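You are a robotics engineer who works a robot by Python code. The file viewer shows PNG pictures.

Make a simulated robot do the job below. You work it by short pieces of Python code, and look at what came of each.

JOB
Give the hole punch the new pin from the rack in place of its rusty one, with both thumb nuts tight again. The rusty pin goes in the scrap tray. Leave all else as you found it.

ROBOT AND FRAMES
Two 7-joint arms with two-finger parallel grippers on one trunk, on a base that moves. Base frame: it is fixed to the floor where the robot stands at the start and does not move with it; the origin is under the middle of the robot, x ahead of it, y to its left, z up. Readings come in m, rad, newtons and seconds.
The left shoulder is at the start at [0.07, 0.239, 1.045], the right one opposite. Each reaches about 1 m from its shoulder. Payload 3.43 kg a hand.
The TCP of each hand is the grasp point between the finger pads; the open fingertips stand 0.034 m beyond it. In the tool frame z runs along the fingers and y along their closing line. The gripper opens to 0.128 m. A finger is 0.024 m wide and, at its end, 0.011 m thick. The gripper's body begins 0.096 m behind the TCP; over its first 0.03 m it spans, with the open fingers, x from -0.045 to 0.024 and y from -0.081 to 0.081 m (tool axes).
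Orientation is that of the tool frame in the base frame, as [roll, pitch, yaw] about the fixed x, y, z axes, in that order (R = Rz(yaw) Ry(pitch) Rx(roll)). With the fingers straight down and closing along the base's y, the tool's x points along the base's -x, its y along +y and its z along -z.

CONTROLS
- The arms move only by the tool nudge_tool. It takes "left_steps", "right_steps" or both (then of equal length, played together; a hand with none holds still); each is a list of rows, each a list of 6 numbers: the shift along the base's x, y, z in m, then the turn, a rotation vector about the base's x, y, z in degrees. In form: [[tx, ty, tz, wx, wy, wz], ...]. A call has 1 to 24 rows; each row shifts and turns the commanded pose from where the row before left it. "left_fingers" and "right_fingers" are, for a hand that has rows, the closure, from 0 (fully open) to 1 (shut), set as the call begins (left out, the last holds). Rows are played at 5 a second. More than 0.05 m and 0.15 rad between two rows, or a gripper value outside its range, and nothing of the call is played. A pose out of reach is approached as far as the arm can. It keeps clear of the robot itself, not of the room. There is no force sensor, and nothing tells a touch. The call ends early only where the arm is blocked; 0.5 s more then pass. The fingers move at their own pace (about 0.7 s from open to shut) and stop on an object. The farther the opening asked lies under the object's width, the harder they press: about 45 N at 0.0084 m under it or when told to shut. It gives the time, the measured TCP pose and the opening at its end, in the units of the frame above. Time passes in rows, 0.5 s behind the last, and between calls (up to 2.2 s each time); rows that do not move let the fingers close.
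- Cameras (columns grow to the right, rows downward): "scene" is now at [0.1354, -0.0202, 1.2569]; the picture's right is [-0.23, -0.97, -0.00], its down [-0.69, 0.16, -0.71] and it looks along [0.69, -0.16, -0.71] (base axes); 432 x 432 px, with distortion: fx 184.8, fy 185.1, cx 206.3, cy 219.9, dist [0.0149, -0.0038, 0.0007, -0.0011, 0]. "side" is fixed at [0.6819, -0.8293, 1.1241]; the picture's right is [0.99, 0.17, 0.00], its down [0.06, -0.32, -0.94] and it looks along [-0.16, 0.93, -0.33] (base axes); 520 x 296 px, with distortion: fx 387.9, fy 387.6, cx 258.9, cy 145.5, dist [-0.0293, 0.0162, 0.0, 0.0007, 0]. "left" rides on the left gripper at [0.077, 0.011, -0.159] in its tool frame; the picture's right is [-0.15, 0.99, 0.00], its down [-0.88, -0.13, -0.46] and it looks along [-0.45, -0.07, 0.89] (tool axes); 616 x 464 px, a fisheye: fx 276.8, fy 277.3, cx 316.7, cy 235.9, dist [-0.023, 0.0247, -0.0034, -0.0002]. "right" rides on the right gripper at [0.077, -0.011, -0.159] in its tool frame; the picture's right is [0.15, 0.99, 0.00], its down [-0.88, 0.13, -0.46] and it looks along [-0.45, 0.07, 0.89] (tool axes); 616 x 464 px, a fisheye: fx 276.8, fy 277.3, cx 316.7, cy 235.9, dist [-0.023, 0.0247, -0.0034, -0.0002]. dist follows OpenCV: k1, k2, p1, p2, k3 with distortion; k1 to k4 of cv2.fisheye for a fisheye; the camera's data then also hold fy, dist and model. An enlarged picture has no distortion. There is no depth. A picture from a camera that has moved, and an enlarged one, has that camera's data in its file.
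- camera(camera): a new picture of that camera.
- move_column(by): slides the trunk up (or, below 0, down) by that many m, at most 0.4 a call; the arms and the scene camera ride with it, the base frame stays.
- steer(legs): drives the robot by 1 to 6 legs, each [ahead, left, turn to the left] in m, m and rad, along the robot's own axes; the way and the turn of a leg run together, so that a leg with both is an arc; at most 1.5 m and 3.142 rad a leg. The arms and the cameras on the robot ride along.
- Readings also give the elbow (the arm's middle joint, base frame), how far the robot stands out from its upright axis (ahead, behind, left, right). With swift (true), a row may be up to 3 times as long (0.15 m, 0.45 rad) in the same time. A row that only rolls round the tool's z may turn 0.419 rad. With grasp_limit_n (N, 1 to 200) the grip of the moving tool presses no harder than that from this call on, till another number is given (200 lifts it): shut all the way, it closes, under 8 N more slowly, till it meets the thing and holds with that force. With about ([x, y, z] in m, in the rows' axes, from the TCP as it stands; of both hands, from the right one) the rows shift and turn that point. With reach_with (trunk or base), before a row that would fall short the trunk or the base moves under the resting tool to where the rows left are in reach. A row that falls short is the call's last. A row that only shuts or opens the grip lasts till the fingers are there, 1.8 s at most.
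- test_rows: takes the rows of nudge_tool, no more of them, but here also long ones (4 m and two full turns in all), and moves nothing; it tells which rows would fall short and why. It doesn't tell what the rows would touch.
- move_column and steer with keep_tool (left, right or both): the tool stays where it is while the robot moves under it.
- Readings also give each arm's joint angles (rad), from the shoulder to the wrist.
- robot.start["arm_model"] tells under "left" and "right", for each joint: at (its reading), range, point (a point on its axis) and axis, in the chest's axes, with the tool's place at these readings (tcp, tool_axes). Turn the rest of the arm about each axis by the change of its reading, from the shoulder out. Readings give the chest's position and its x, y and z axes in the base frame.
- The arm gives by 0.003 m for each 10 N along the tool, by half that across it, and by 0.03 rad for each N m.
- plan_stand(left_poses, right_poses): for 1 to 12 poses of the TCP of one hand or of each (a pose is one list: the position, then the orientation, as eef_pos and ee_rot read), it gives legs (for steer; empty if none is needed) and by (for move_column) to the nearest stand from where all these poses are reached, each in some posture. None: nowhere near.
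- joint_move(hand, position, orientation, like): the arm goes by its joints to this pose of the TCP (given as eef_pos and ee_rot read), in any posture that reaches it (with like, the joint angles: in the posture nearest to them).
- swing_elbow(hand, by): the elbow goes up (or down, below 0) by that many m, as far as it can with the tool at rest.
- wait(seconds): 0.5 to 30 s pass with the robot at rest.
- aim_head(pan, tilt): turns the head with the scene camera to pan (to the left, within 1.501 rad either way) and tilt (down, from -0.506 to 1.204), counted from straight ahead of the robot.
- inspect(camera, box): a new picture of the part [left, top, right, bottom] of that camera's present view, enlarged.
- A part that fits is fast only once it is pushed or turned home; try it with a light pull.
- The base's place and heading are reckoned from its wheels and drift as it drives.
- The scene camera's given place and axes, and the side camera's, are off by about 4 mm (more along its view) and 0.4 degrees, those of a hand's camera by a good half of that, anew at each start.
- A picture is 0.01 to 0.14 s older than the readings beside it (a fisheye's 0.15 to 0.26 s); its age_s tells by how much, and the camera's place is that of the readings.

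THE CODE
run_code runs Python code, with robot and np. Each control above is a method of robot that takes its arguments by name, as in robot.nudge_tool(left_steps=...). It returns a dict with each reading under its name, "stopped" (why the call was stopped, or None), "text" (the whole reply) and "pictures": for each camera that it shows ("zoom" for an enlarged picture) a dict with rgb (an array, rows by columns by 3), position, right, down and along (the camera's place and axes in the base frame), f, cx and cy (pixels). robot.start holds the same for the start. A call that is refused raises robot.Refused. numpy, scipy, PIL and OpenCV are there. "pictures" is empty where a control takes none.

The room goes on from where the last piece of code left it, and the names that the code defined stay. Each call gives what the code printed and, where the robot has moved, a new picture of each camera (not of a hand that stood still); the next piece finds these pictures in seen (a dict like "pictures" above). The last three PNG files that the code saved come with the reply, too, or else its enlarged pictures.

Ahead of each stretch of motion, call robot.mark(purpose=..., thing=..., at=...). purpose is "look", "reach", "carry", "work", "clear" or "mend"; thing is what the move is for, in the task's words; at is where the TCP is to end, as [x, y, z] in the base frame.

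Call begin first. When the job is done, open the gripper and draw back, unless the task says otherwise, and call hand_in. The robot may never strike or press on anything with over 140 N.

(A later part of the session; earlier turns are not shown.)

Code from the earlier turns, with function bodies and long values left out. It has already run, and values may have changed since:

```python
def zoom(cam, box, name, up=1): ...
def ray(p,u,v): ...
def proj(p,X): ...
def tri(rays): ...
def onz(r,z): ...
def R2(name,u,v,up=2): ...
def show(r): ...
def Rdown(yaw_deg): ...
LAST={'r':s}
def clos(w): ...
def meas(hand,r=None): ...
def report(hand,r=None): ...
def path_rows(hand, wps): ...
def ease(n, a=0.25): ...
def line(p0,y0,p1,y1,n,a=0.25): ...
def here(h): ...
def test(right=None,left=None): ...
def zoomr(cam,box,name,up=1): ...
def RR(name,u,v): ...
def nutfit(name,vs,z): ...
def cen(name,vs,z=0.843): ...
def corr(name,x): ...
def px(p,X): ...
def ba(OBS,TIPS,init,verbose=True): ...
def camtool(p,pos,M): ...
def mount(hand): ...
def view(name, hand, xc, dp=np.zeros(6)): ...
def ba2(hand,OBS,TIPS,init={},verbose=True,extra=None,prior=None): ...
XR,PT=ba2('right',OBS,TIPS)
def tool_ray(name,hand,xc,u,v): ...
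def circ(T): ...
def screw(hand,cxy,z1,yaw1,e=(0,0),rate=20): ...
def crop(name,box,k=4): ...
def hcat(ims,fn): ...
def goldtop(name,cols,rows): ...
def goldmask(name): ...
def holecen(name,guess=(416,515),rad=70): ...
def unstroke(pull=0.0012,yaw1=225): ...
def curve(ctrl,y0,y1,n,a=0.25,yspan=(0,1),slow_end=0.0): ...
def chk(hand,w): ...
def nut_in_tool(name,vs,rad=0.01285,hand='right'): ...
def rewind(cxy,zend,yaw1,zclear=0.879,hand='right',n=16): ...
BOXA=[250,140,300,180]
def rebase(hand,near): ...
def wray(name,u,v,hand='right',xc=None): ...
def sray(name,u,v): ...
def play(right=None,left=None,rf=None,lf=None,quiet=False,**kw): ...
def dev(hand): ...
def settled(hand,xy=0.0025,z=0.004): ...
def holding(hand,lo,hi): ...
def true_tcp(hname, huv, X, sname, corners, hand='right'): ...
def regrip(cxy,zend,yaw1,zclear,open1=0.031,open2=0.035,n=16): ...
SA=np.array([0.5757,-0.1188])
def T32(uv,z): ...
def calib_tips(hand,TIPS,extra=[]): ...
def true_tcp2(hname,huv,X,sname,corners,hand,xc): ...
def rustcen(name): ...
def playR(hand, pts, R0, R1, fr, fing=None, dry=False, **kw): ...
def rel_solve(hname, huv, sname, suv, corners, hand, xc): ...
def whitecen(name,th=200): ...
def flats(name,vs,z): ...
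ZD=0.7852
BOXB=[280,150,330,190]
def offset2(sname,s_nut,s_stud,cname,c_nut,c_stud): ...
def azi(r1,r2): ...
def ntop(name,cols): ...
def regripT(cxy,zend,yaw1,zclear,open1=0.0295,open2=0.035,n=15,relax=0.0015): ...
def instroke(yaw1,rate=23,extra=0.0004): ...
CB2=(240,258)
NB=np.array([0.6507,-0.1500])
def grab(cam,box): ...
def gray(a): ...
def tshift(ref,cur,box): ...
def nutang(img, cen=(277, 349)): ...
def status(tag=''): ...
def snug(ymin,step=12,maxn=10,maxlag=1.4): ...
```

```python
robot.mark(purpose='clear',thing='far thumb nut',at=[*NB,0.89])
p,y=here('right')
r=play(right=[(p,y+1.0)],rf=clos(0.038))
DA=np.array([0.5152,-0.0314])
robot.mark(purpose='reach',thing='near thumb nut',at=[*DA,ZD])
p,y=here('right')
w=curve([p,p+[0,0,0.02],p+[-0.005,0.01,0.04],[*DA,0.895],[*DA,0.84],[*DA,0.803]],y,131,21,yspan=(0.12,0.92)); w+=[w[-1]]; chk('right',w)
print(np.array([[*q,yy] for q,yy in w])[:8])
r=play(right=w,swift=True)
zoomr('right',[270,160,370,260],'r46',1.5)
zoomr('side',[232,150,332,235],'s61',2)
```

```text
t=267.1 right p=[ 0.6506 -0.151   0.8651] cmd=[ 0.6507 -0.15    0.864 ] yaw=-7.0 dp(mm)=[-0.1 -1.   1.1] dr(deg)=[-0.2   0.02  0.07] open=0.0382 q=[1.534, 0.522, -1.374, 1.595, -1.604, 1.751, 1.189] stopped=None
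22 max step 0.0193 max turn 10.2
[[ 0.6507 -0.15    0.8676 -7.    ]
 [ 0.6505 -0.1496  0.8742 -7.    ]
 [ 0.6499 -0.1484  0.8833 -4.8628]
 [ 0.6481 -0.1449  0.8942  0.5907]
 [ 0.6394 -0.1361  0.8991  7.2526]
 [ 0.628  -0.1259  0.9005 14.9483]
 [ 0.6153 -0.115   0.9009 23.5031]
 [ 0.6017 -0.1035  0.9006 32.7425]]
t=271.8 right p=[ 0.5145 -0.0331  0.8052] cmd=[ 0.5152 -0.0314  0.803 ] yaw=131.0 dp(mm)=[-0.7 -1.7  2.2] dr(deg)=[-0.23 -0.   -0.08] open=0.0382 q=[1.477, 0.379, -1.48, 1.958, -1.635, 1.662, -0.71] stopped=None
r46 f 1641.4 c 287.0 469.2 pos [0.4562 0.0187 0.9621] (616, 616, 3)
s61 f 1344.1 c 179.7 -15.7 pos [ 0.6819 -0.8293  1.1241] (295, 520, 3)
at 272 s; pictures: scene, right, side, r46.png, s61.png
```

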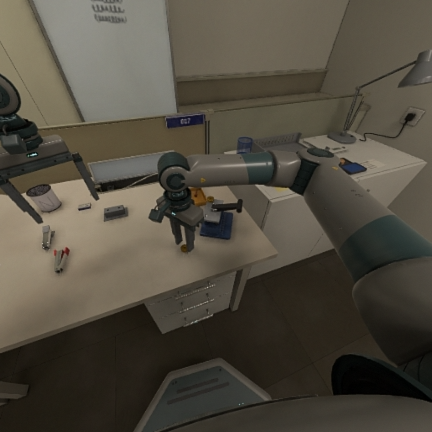

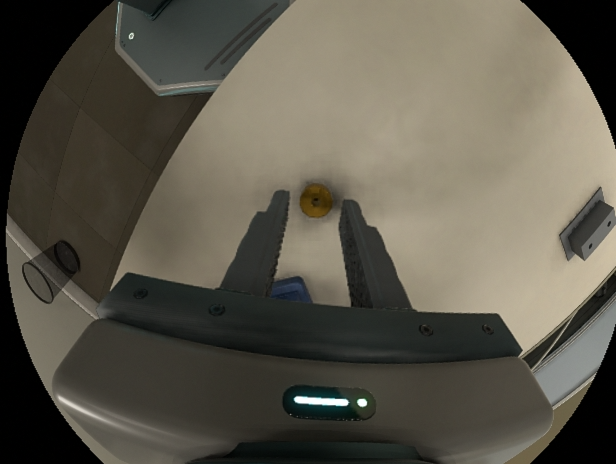

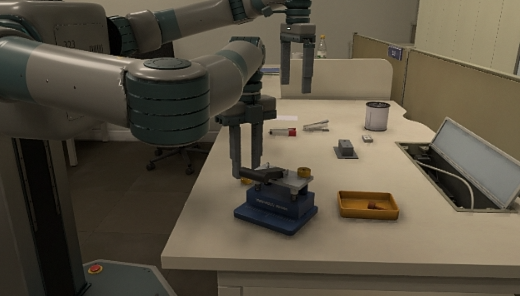

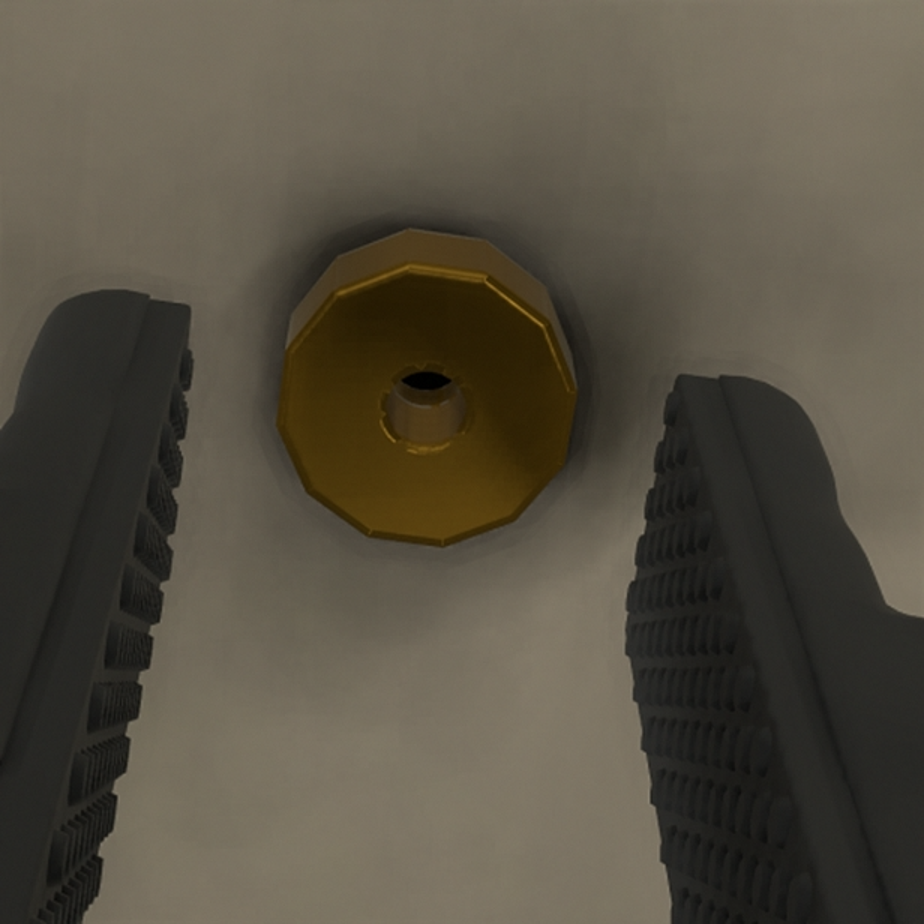

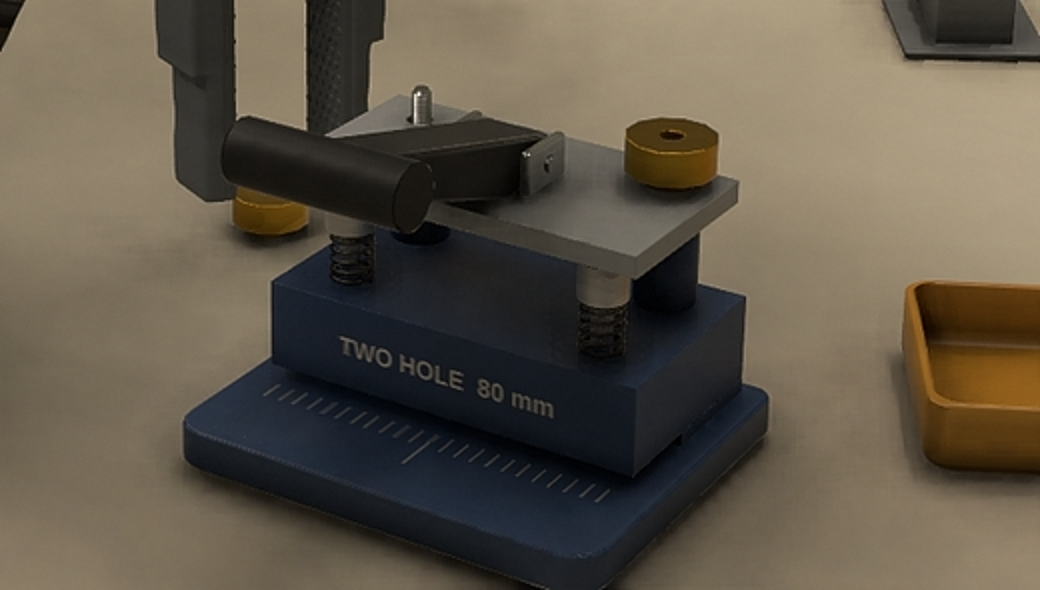

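```python
e=onz(tool_ray('r46','right',XR,427,409),0.0425); print(e*1000)
p,y=here('right'); Q=p+Rdown(y).apply([e[0]-0.0005,e[1],0.0190])
r=play(right=line(p,y,Q,y,4)+[(Q,y)]); settled('right',xy=0.003)
r=play(right=[here('right')],rf=1.0); holding('right',0.021,0.027)
zoomr('right',[270,160,370,260],'r47',1.5)
NA=np.array([0.5775,-0.1177])
robot.mark(purpose='carry',thing='near thumb nut',at=[*NA,0.868])
p,y=here('right')
w=curve([p,p+[0,0,0.05],p+[0,0,0.113],[*NA,0.90],[*NA,0.878]],y,220,15,yspan=(0.1,0.9)); w+=[w[-1]]*2; chk('right',w)
r=play(right=w,swift=True)
zoomr('side',BOXA,'s62',2)
sc=robot.camera(camera='scene')['pictures']['scene']; uv=proj(sc,[*SA,0.842])[0]
BOXS=[int(uv[0])-12,int(uv[1])-12,int(uv[0])+12,int(uv[1])+12]
zoomr('scene',BOXS,'s63',2)
```

```text
[ 2.7796  0.6037 42.5   ]
t=273.0 right p=[ 0.5129 -0.0292  0.7853] cmd=[ 0.5142 -0.0293  0.784 ] yaw=131.0 dp(mm)=[-1.3  0.1  1.3] dr(deg)=[-0.47  0.02 -0.19] open=0.0382 q=[1.449, 0.372, -1.499, 1.955, -1.67, 1.644, -0.709] stopped=None
t=273.6 right p=[ 0.5125 -0.0296  0.7851] cmd=[ 0.5142 -0.0293  0.784 ] yaw=131.0 dp(mm)=[-1.7 -0.3  1.1] dr(deg)=[ 0.1  -0.03 -0.19] open=0.0245 q=[1.447, 0.377, -1.497, 1.96, -1.672, 1.639, -0.709] stopped=None
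r47 f 1641.4 c 287.0 469.2 pos [0.4538 0.0205 0.9448] (616, 616, 3)
17 max step 0.0202 max turn 9.3
t=277.2 right p=[ 0.5756 -0.1194  0.8807] cmd=[ 0.5775 -0.1177  0.878 ] yaw=220.0 dp(mm)=[-1.9 -1.7  2.7] dr(deg)=[ 0.21 -0.2  -0.2 ] open=0.0245 q=[1.588, 0.541, -1.419, 1.845, -1.52, 1.716, -2.527] stopped=None
s62 f 2859.4 c 140.9 40.6 pos [ 0.6819 -0.8293  1.1241] (295, 520, 3)
s63 f 2809.0 c 235.6 305.5 pos [ 0.1359 -0.0181  1.2658] (432, 432, 3)
at 277 s; pictures: scene, right, side, r47.png, s62.png, s63.png
```

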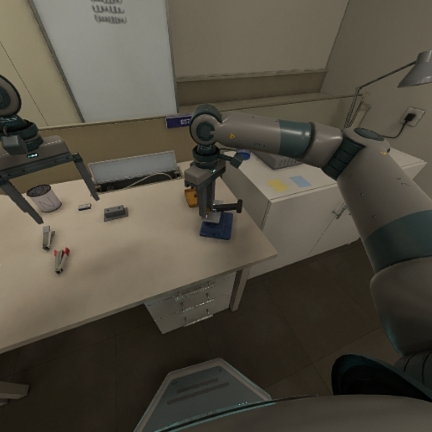

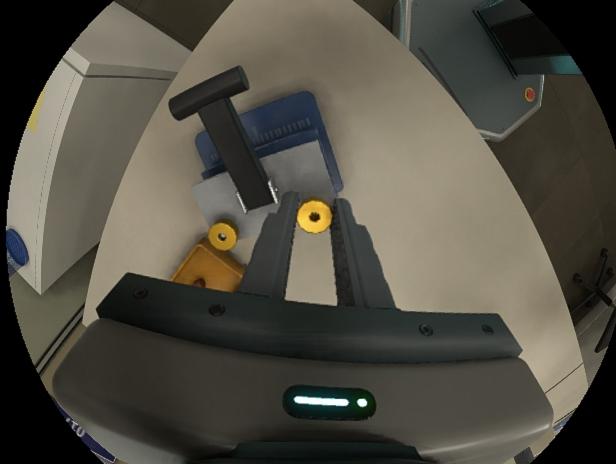

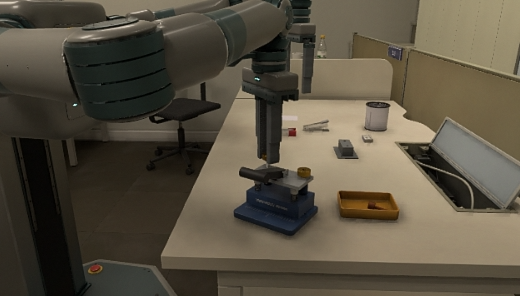

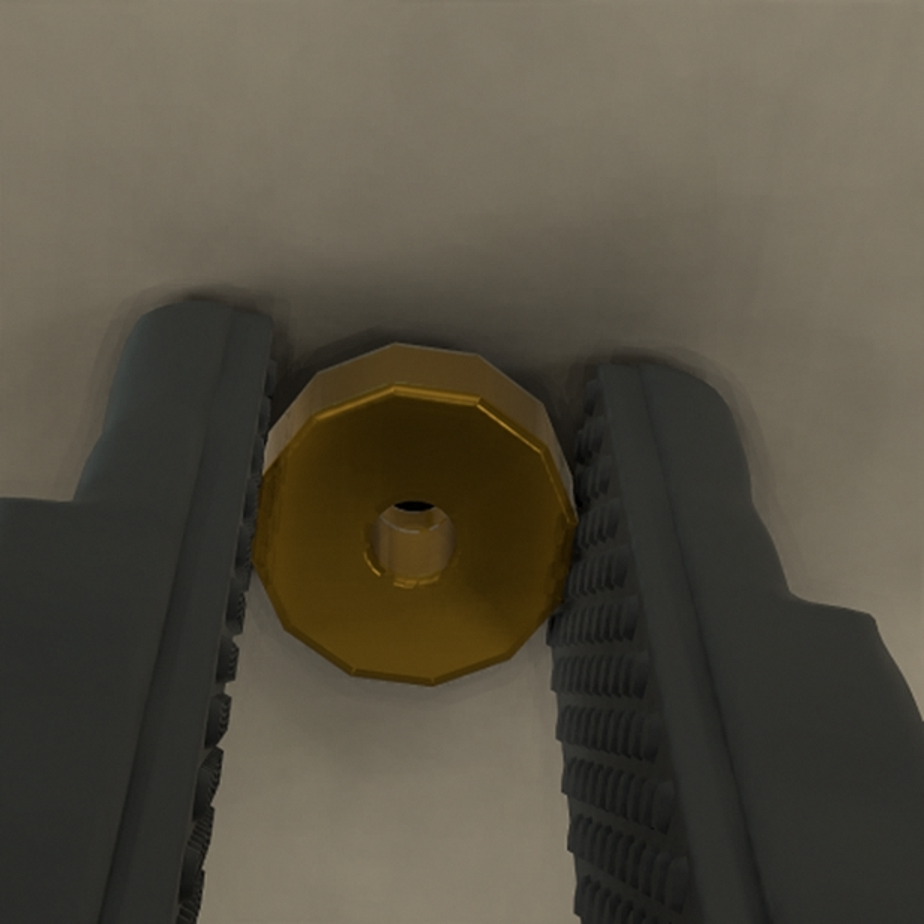

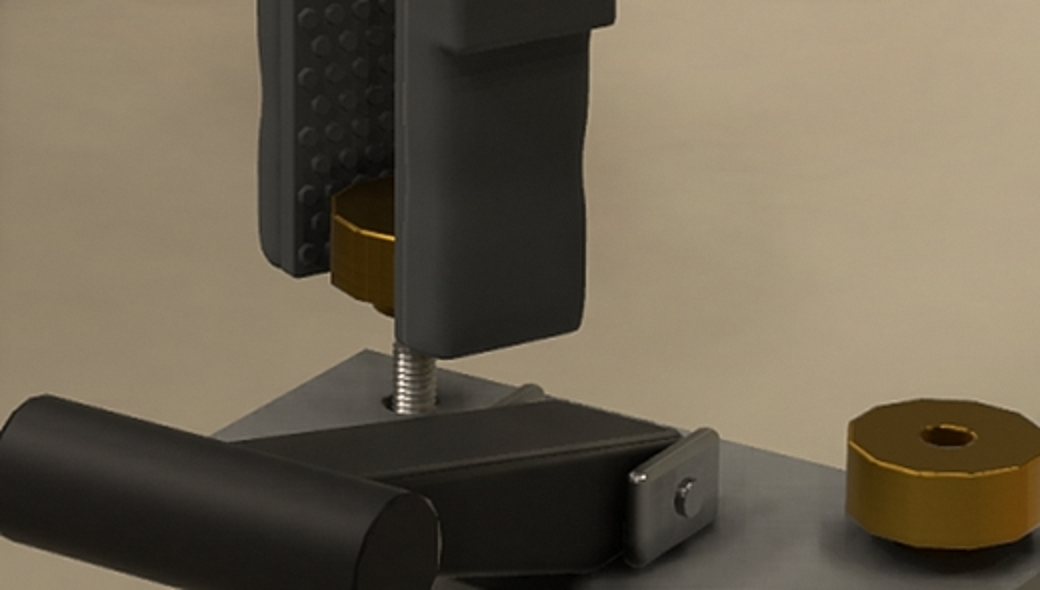

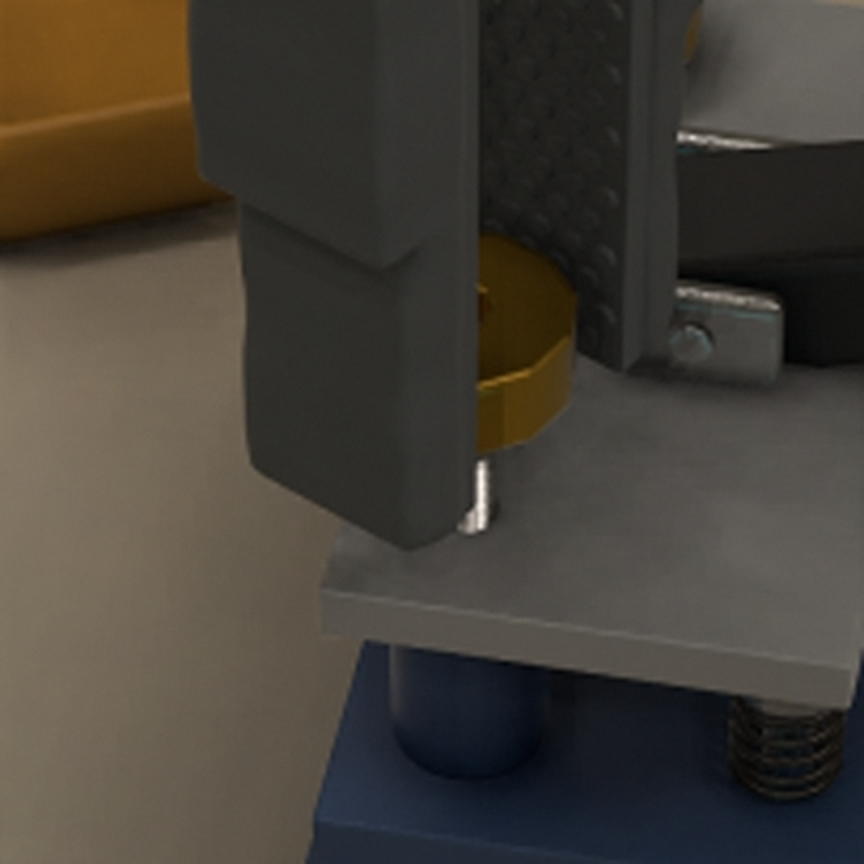

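```python
n_=azi(sray('s62',425,210),R2('s63',461.5,300)); s_=azi(sray('s62',415,400),R2('s63',469,515)); print((s_[0]-n_[0])*1000)
p,y=here('right'); Q=p+np.array([-0.0010,-0.0006,-0.003])
r=play(right=line(p,y,Q,y,3)+[(Q,y)])
zoomr('side',BOXA,'s64',2); zoomr('scene',BOXS,'s65',2)
```

```text
[ -1.0452  -0.627  -27.211 ]
t=278.3 right p=[ 0.5755 -0.1194  0.8766] cmd=[ 0.5765 -0.1183  0.875 ] yaw=220.0 dp(mm)=[-1.  -1.1  1.6] dr(deg)=[ 0.21 -0.2  -0.2 ] open=0.0245 q=[1.585, 0.545, -1.421, 1.852, -1.524, 1.714, -2.524] stopped=None
s64 f 2859.4 c 140.9 40.6 pos [ 0.6819 -0.8293  1.1241] (295, 520, 3)
s65 f 2809.0 c 235.6 305.5 pos [ 0.1359 -0.0182  1.2658] (432, 432, 3)
at 278 s; pictures: scene, right, side, s64.png, s65.png
```

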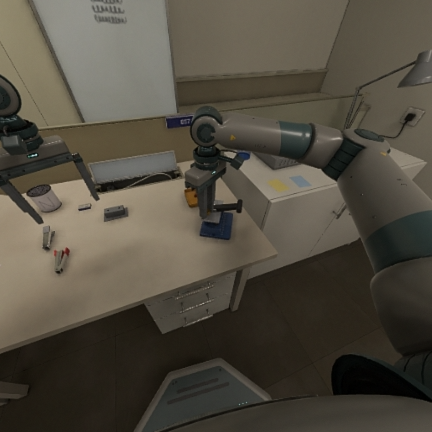

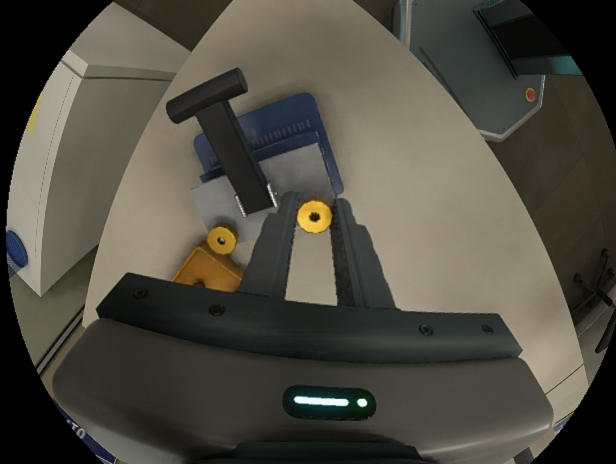

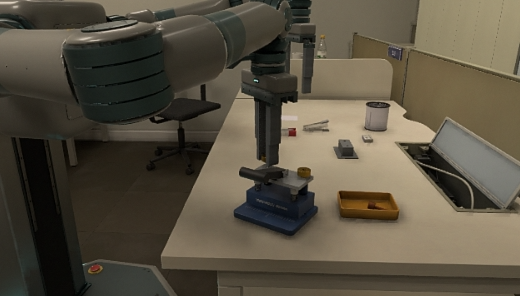

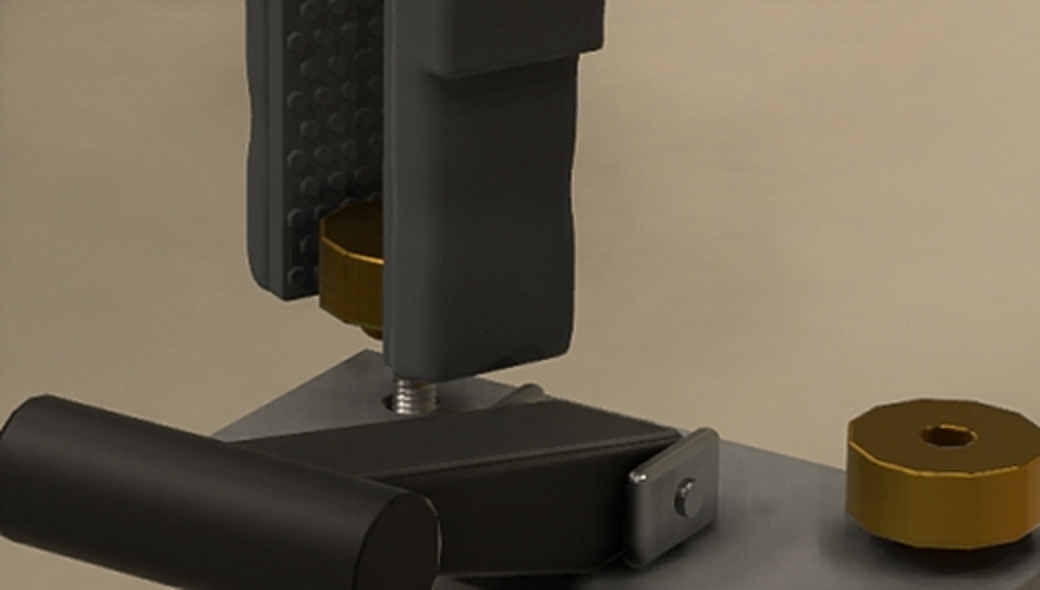

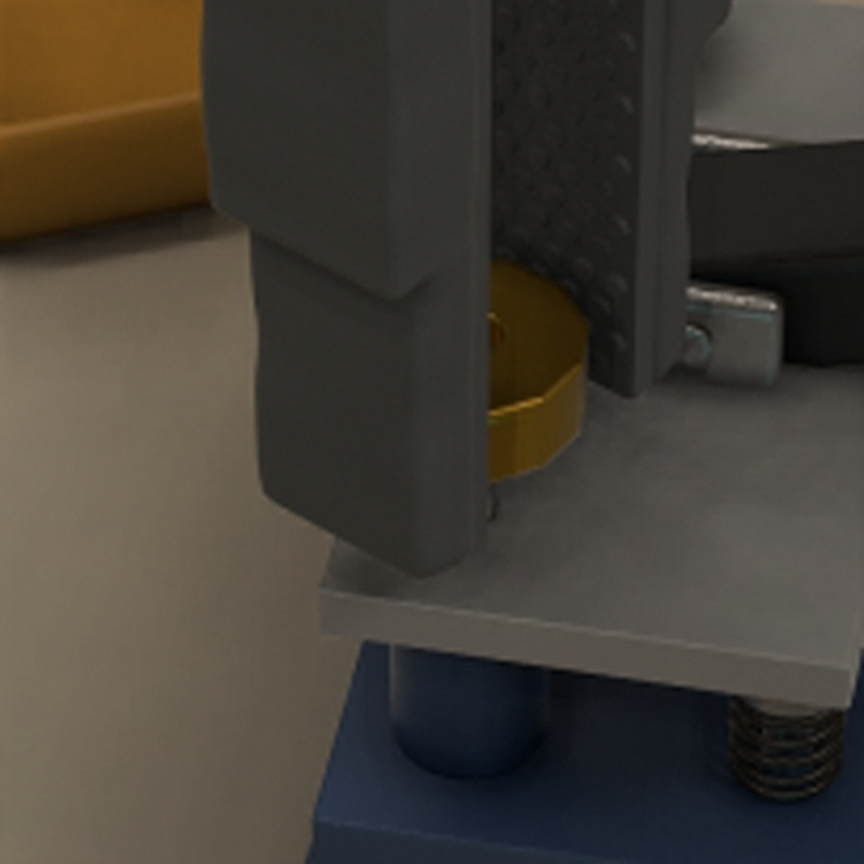

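```python
CA1=(170,188)
t_a=ntop('s64',CA1)
p,y=here('right'); Q=p+np.array([0.0002,0.0003,-0.005])
r=play(right=line(p,y,Q,y,3)+[(Q,y)])
zoomr('side',BOXA,'s66',2); t_b=ntop('s66',CA1); print((t_b-t_a)/6.9)
if (t_b-t_a)/6.9>3.7:
    Q2=Q+[0,0,-0.0032]
    r=play(right=line(Q,y,Q2,y,2)+[(Q2,y)])
    zoomr('side',BOXA,'s67',2); t_c=ntop('s67',CA1); print((t_c-t_b)/6.9)
zoomr('right',[270,160,370,260],'r48',1.5)
```

```text
t=279.8 right p=[ 0.5757 -0.119   0.8703] cmd=[ 0.5767 -0.118   0.87  ] yaw=220.0 dp(mm)=[-1.  -1.   0.3] dr(deg)=[-0.01 -0.31 -0.15] open=0.0245 q=[1.576, 0.543, -1.426, 1.854, -1.534, 1.709, -2.522] stopped=None
s66 f 2859.4 c 140.9 40.6 pos [ 0.6819 -0.8293  1.1241] (295, 520, 3)
5.644310213655847
t=280.5 right p=[ 0.5762 -0.1196  0.8682] cmd=[ 0.5767 -0.118   0.8668] yaw=220.0 dp(mm)=[-0.5 -1.6  1.4] dr(deg)=[-0.01 -0.31 -0.26] open=0.0245 q=[1.574, 0.543, -1.428, 1.854, -1.538, 1.709, -2.524] stopped=None
s67 f 2859.4 c 140.9 40.6 pos [ 0.6819 -0.8293  1.1241] (295, 520, 3)
1.8814139279235391
r48 f 1641.4 c 287.0 469.2 pos [ 0.523  -0.1764  1.027 ] (616, 616, 3)
at 281 s; pictures: scene, right, side, s66.png, s67.png, r48.png
```

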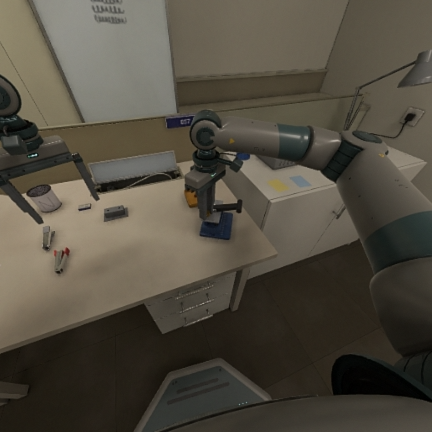

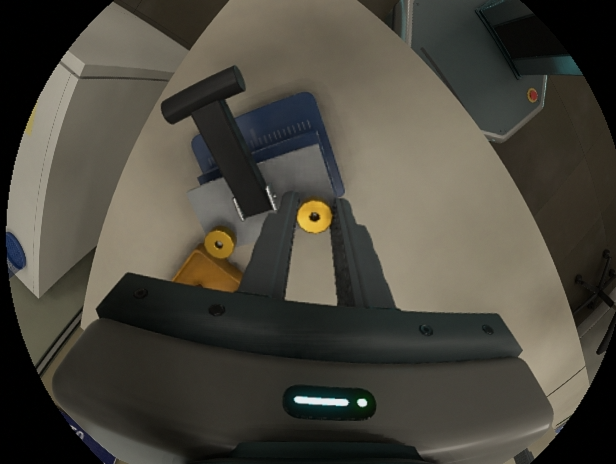

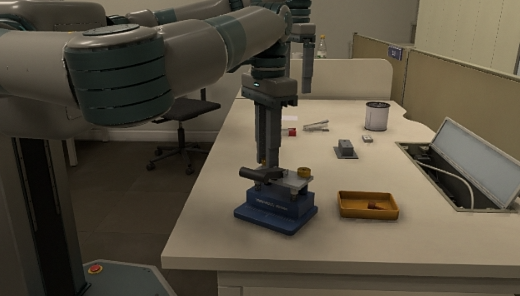

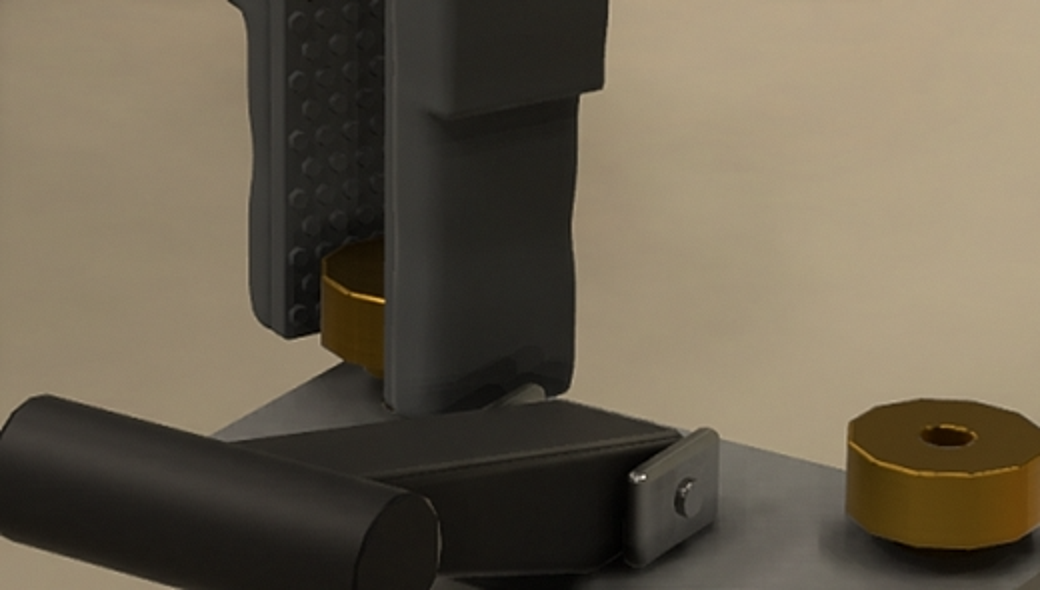

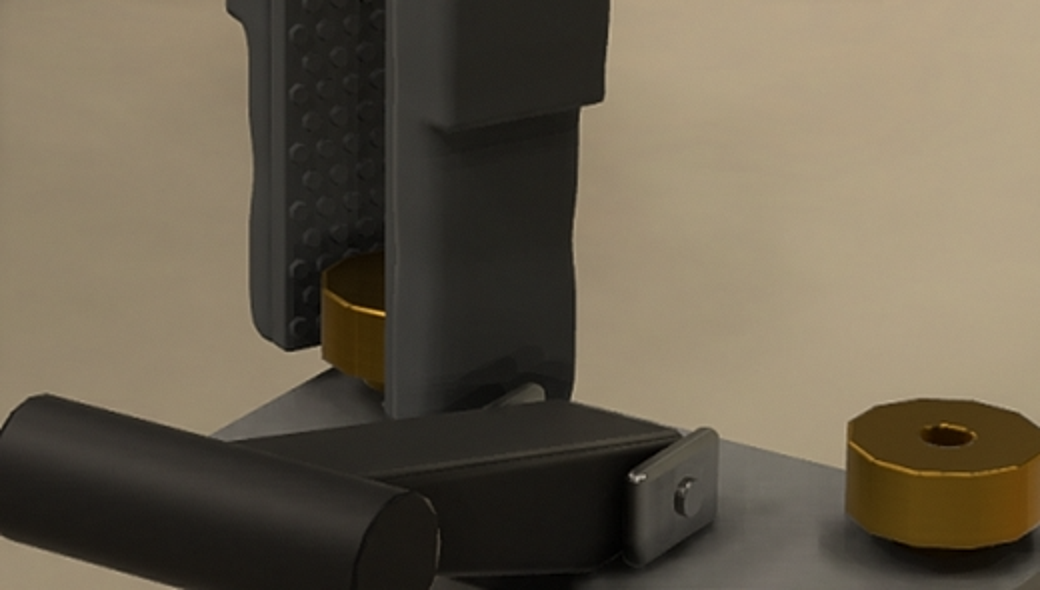

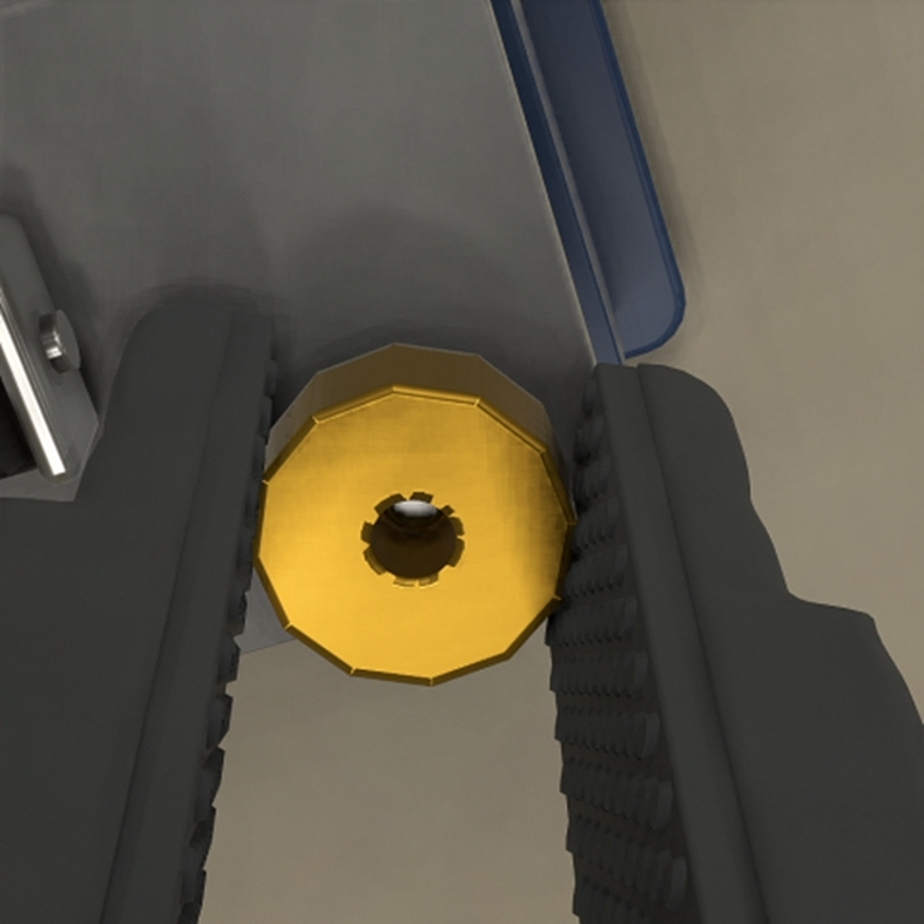

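```python
robot.mark(purpose='work',thing='near thumb nut',at=[*NA,0.865])
p,y=here('right')
w=screw('right',None,p[2]-0.0013,-86,e=(-0.0007,0),rate=19); chk('right',w)
r=play(right=w,swift=True)
zoomr('side',BOXA,'s68',2)
zoomr('right',[270,160,370,260],'r49',1.5)
CA2=(198,216)
print(ntop('s67',CA1),ntop('s68',CA1),ntop('s68',CA2),ntop('s30',CA2))
```

```text
19 max step 0.0002 max turn 18.0
t=284.9 right p=[ 0.5755 -0.1205  0.8675] cmd=[ 0.5773 -0.1182  0.8655] yaw=-86.0 dp(mm)=[-1.8 -2.3  2. ] dr(deg)=[-0.05 -0.15  0.17] open=0.0245 q=[1.63, 0.548, -1.515, 1.85, -1.506, 1.637, 2.803] stopped=None
s68 f 2859.4 c 140.9 40.6 pos [ 0.6819 -0.8293  1.1241] (295, 520, 3)
r49 f 1641.4 c 287.0 469.2 pos [ 0.5929 -0.194   1.0277] (616, 616, 3)
253.5982851576597 259.75876657866985 253.8191996966338 259.97691732849967
at 285 s; pictures: scene, right, side, s68.png, r49.png
```

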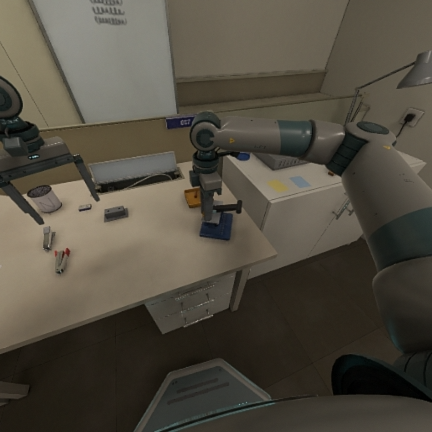

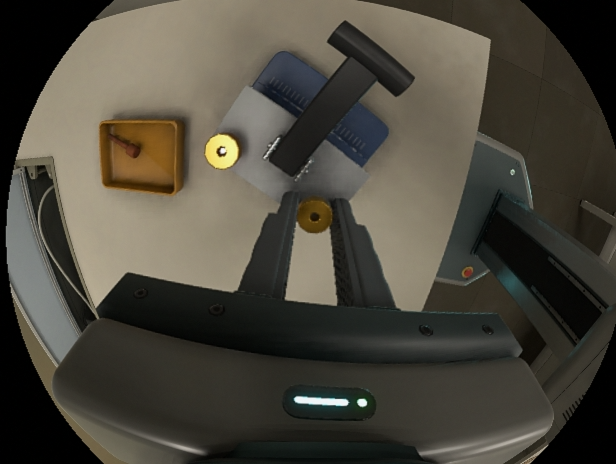

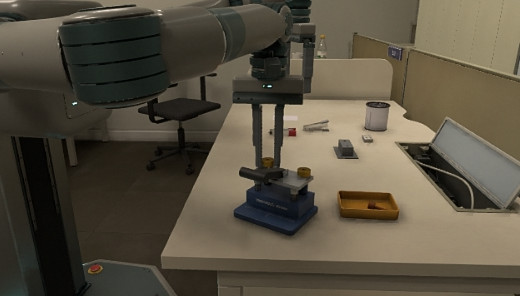

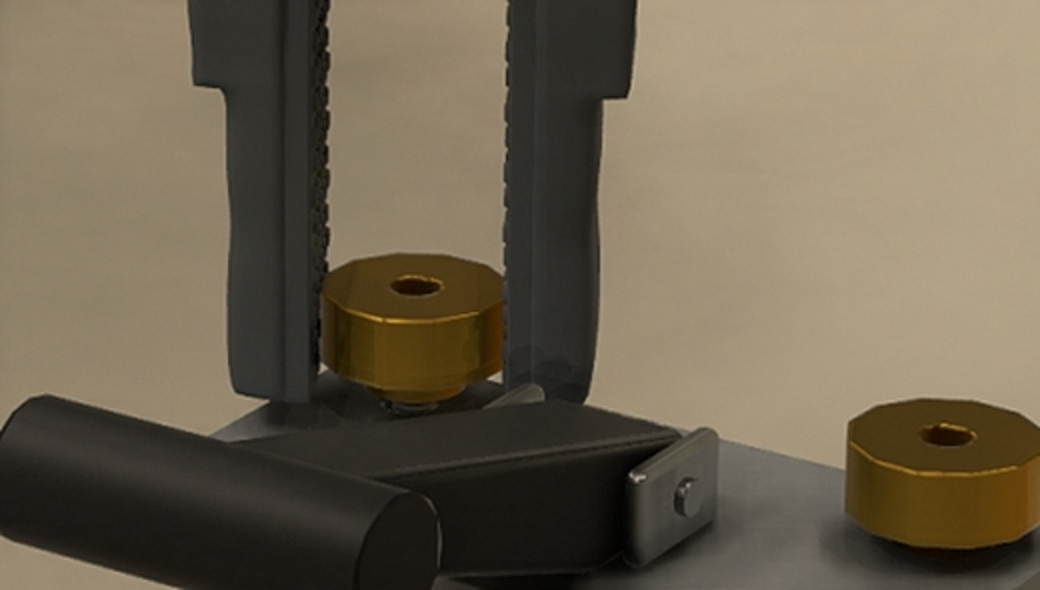

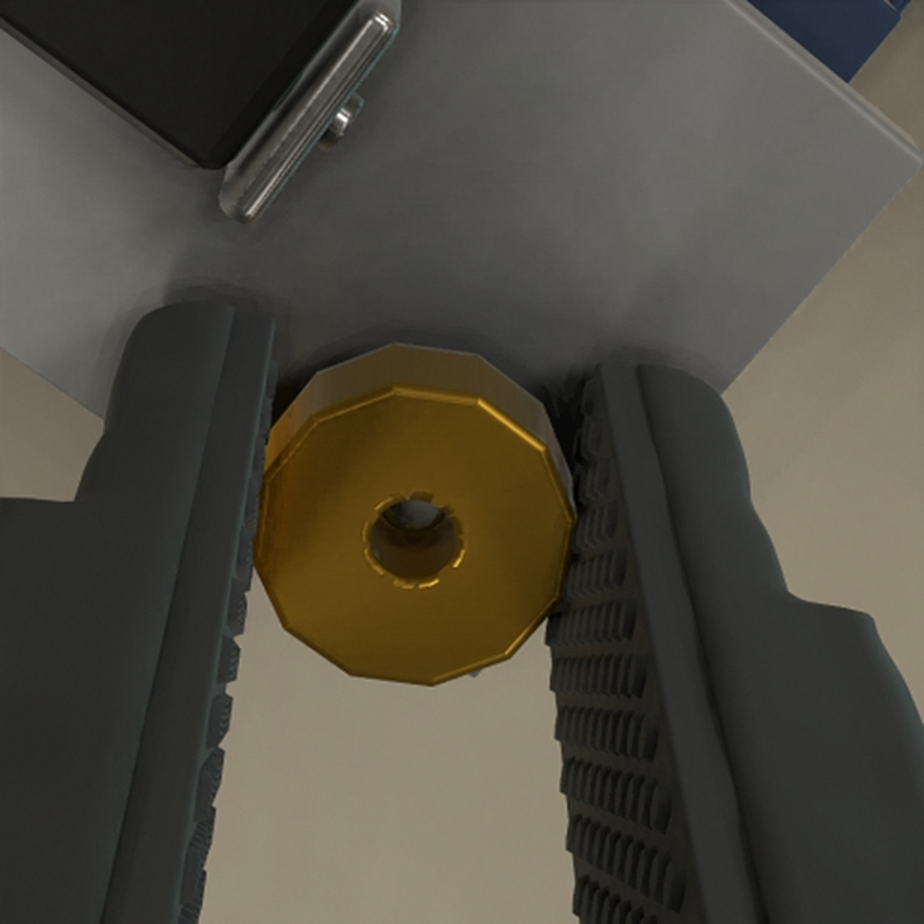

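```python
NA=np.array([0.5772,-0.1177]); t_prev=ntop('s68',CA2); zn=0.8453
def regripA(cxy,zend,yaw1,zclear,n=14,op=0.034):
    p0,y0=here('right'); ts=ease(n,0.18); out=[(p0.copy(),y0),(p0+[0,0,0.005],y0)]
    z1=p0[2]+0.005
    for i,t in enumerate(ts):
        out.append((np.array([*(p0[:2]+(np.array(cxy)-p0[:2])*t),z1+(zclear-z1)*min(1,(i+1)/2)]),y0+(yaw1-y0)*t))
    play(right=out,rf=clos(op),swift=True); settled('right',xy=0.004)
    play(right=line(*here('right'),[*cxy,zend],yaw1,3)); settled('right',xy=0.0035,z=0.0045)
    play(right=[here('right')],rf=1.0,quiet=True); holding('right',0.021,0.027)
for k in range(3):
    regripA(NA,zn+0.0233-0.0018,188,0.883)
    instroke(-86,rate=22)
    zoomr('side',BOXA,f'sU{k}',2); t=ntop(f'sU{k}',CA2); d=(t-t_prev)/6.9; t_prev=t; zn-=0.00076; print('sank',round(d,2),'top',round(zn,4))
    if not 0.45<d<1.15: break
zoomr('right',[270,160,370,260],'r50',1.5)
```

```text
t=289.1 right p=[ 0.576  -0.117   0.8833] cmd=[ 0.5772 -0.1177  0.883 ] yaw=188.0 dp(mm)=[-1.2  0.7  0.3] dr(deg)=[-0.03 -0.06 -0.  ] open=0.0339 q=[1.566, 0.534, -1.384, 1.84, -1.529, 1.747, -1.972] stopped=None
t=290.6 right p=[ 0.5762 -0.1178  0.8682] cmd=[ 0.5772 -0.1177  0.8668] yaw=188.0 dp(mm)=[-1.  -0.1  1.4] dr(deg)=[-0.03 -0.   -0.12] open=0.0336 q=[1.543, 0.536, -1.396, 1.845, -1.553, 1.73, -1.972] stopped=None
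t=294.8 right p=[ 0.5765 -0.1193  0.8669] cmd=[ 0.5772 -0.1177  0.8656] yaw=-86.0 dp(mm)=[-0.7 -1.6  1.3] dr(deg)=[ 0.11  0.1  -0.12] open=0.0246 q=[1.58, 0.546, -1.456, 1.848, -1.532, 1.677, 2.808] stopped=None
sU0 f 2859.4 c 140.9 40.6 pos [ 0.6819 -0.8293  1.1241] (295, 520, 3)
sank 0.72 top 0.8445
t=298.9 right p=[ 0.577  -0.118   0.8827] cmd=[ 0.5772 -0.1177  0.883 ] yaw=188.0 dp(mm)=[-0.2 -0.3 -0.3] dr(deg)=[ 0.03  0.06 -0.4 ] open=0.0336 q=[1.534, 0.534, -1.367, 1.845, -1.555, 1.756, -1.969] stopped=None
t=299.9 right p=[ 0.5774 -0.1191  0.8659] cmd=[ 0.5772 -0.1177  0.866 ] yaw=188.0 dp(mm)=[ 0.2 -1.4 -0.1] dr(deg)=[-0.21  0.03 -0.4 ] open=0.0335 q=[1.527, 0.534, -1.372, 1.847, -1.564, 1.752, -1.965] stopped=None
t=304.2 right p=[ 0.5762 -0.119   0.8651] cmd=[ 0.5772 -0.1177  0.8649] yaw=-86.0 dp(mm)=[-1.  -1.3  0.2] dr(deg)=[ 0.3  -0.18  0.23] open=0.0242 q=[1.513, 0.538, -1.361, 1.852, -1.574, 1.751, 2.805] stopped=None
sU1 f 2859.4 c 140.9 40.6 pos [ 0.6819 -0.8293  1.1241] (295, 520, 3)
sank 0.76 top 0.8438
t=308.5 right p=[ 0.5781 -0.1195  0.8827] cmd=[ 0.5772 -0.1177  0.883 ] yaw=188.0 dp(mm)=[ 0.9 -1.8 -0.3] dr(deg)=[ 0.14  0.08 -0.4 ] open=0.0344 q=[1.538, 0.534, -1.354, 1.843, -1.546, 1.768, -1.967] stopped=None
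t=309.6 right p=[ 0.5767 -0.1171  0.8758] cmd=[ 0.5772 -0.1177  0.8653] yaw=188.0 dp(mm)=[-0.5  0.6 10.5] dr(deg)=[-0.58 -0.66 -0.12] open=0.0344 q=[1.571, 0.538, -1.421, 1.845, -1.546, 1.719, -1.969] stopped=None
Traceback (most recent call last):
  File "code91", line 12, in <module>
    regripA(NA,zn+0.0233-0.0018,188,0.883)
    ~~~~~~~^^^^^^^^^^^^^^^^^^^^^^^^^^^^^^^
  File "code91", line 9, in regripA
    play(right=line(*here('right'),[*cxy,zend],yaw1,3)); settled('right',xy=0.0035,z=0.0045)
                                                         ~~~~~~~^^^^^^^^^^^^^^^^^^^^^^^^^^^^
  File "code40", line 25, in settled
    if np.linalg.norm(d[:2])>xy or abs(d[2])>z: raise RuntimeError(f'off by {d}')
                                                ^^^^^^^^^^^^^^^^^^^^^^^^^^^^^^^^^
RuntimeError: off by [-0.0005  0.0006  0.0105]
at 310 s; pictures: scene, right, side, sU0.png, sU1.png
```

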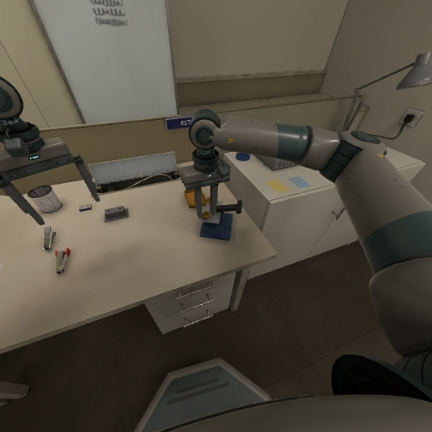

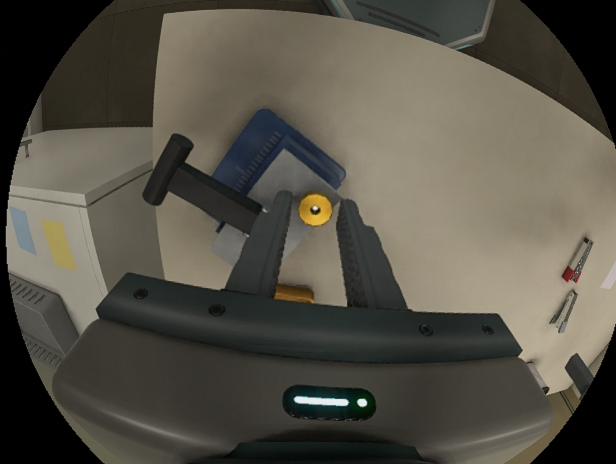

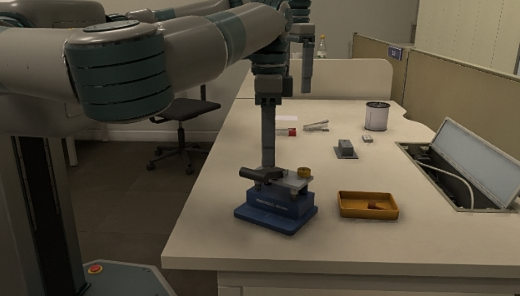

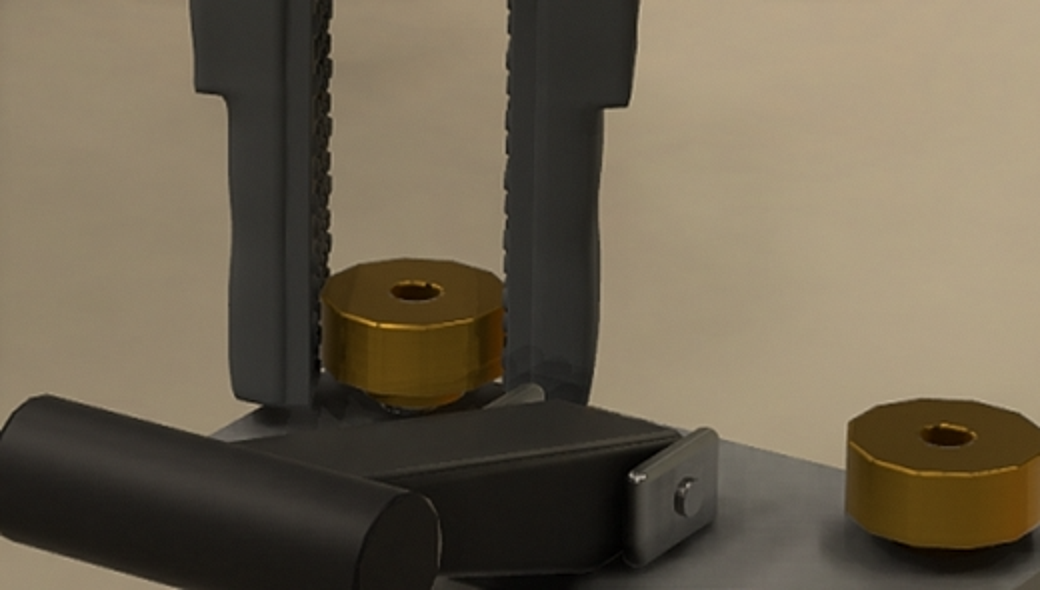

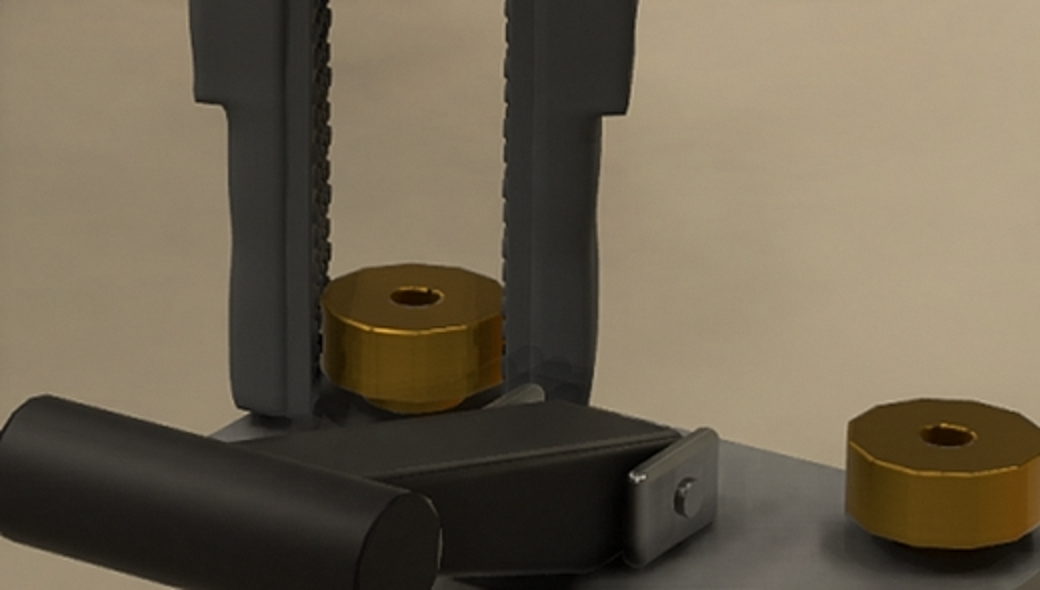

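```python
robot.mark(purpose='mend',thing='near thumb nut',at=[*NA,0.8655])
p,y=here('right')
r=play(right=[(np.array([*NA,0.874]),y),(np.array([*NA,0.880]),y-2),(np.array([*NA,0.880]),y-10),(np.array([*NA,0.880]),170)]); settled('right',xy=0.003)
r=play(right=line(*here('right'),[*NA,0.8658],170,4)); settled('right',xy=0.003)
zoomr('right',[270,160,370,260],'r51',1.5)
r=play(right=[here('right')],rf=1.0,quiet=True); holding('right',0.021,0.027)
robot.mark(purpose='work',thing='near thumb nut',at=[*NA,0.865])
instroke(-86,rate=21)
zoomr('side',BOXA,'sU2',2); t=ntop('sU2',CA2); print((t-t_prev)/6.9); t_prev=t
zoomr('right',[270,160,370,260],'r52',1.5)
status()
```

```text
t=310.9 right p=[ 0.5757 -0.12    0.8809] cmd=[ 0.5772 -0.1177  0.88  ] yaw=170.0 dp(mm)=[-1.5 -2.3  0.9] dr(deg)=[-0.08  0.07 -0.12] open=0.0344 q=[1.58, 0.539, -1.412, 1.843, -1.524, 1.724, -1.658] stopped=None
t=312.2 right p=[ 0.577  -0.1187  0.8661] cmd=[ 0.5772 -0.1177  0.8658] yaw=170.0 dp(mm)=[-0.2 -1.   0.3] dr(deg)=[-0.08  0.07 -0.  ] open=0.0344 q=[1.559, 0.539, -1.422, 1.847, -1.546, 1.71, -1.66] stopped=None
r51 f 1641.4 c 287.0 469.2 pos [ 0.499  -0.1159  1.026 ] (616, 616, 3)
t=316.4 right p=[ 0.5764 -0.1193  0.8646] cmd=[ 0.5772 -0.1177  0.8647] yaw=-86.0 dp(mm)=[-0.8 -1.6 -0.1] dr(deg)=[ 0.35 -0.07 -0.29] open=0.0246 q=[1.552, 0.548, -1.45, 1.854, -1.557, 1.674, 2.81] stopped=None
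sU2 f 2859.4 c 140.9 40.6 pos [ 0.6819 -0.8293  1.1241] (295, 520, 3)
0.7269890706925499
r52 f 1641.4 c 287.0 469.2 pos [ 0.5916 -0.1951  1.0237] (616, 616, 3)
 yaw -86 lag -0.29 punch px [-0.09 -0.17] nut in hand 2.7 open 0.0246
at 316 s; pictures: scene, right, side, r51.png, sU2.png, r52.png
```

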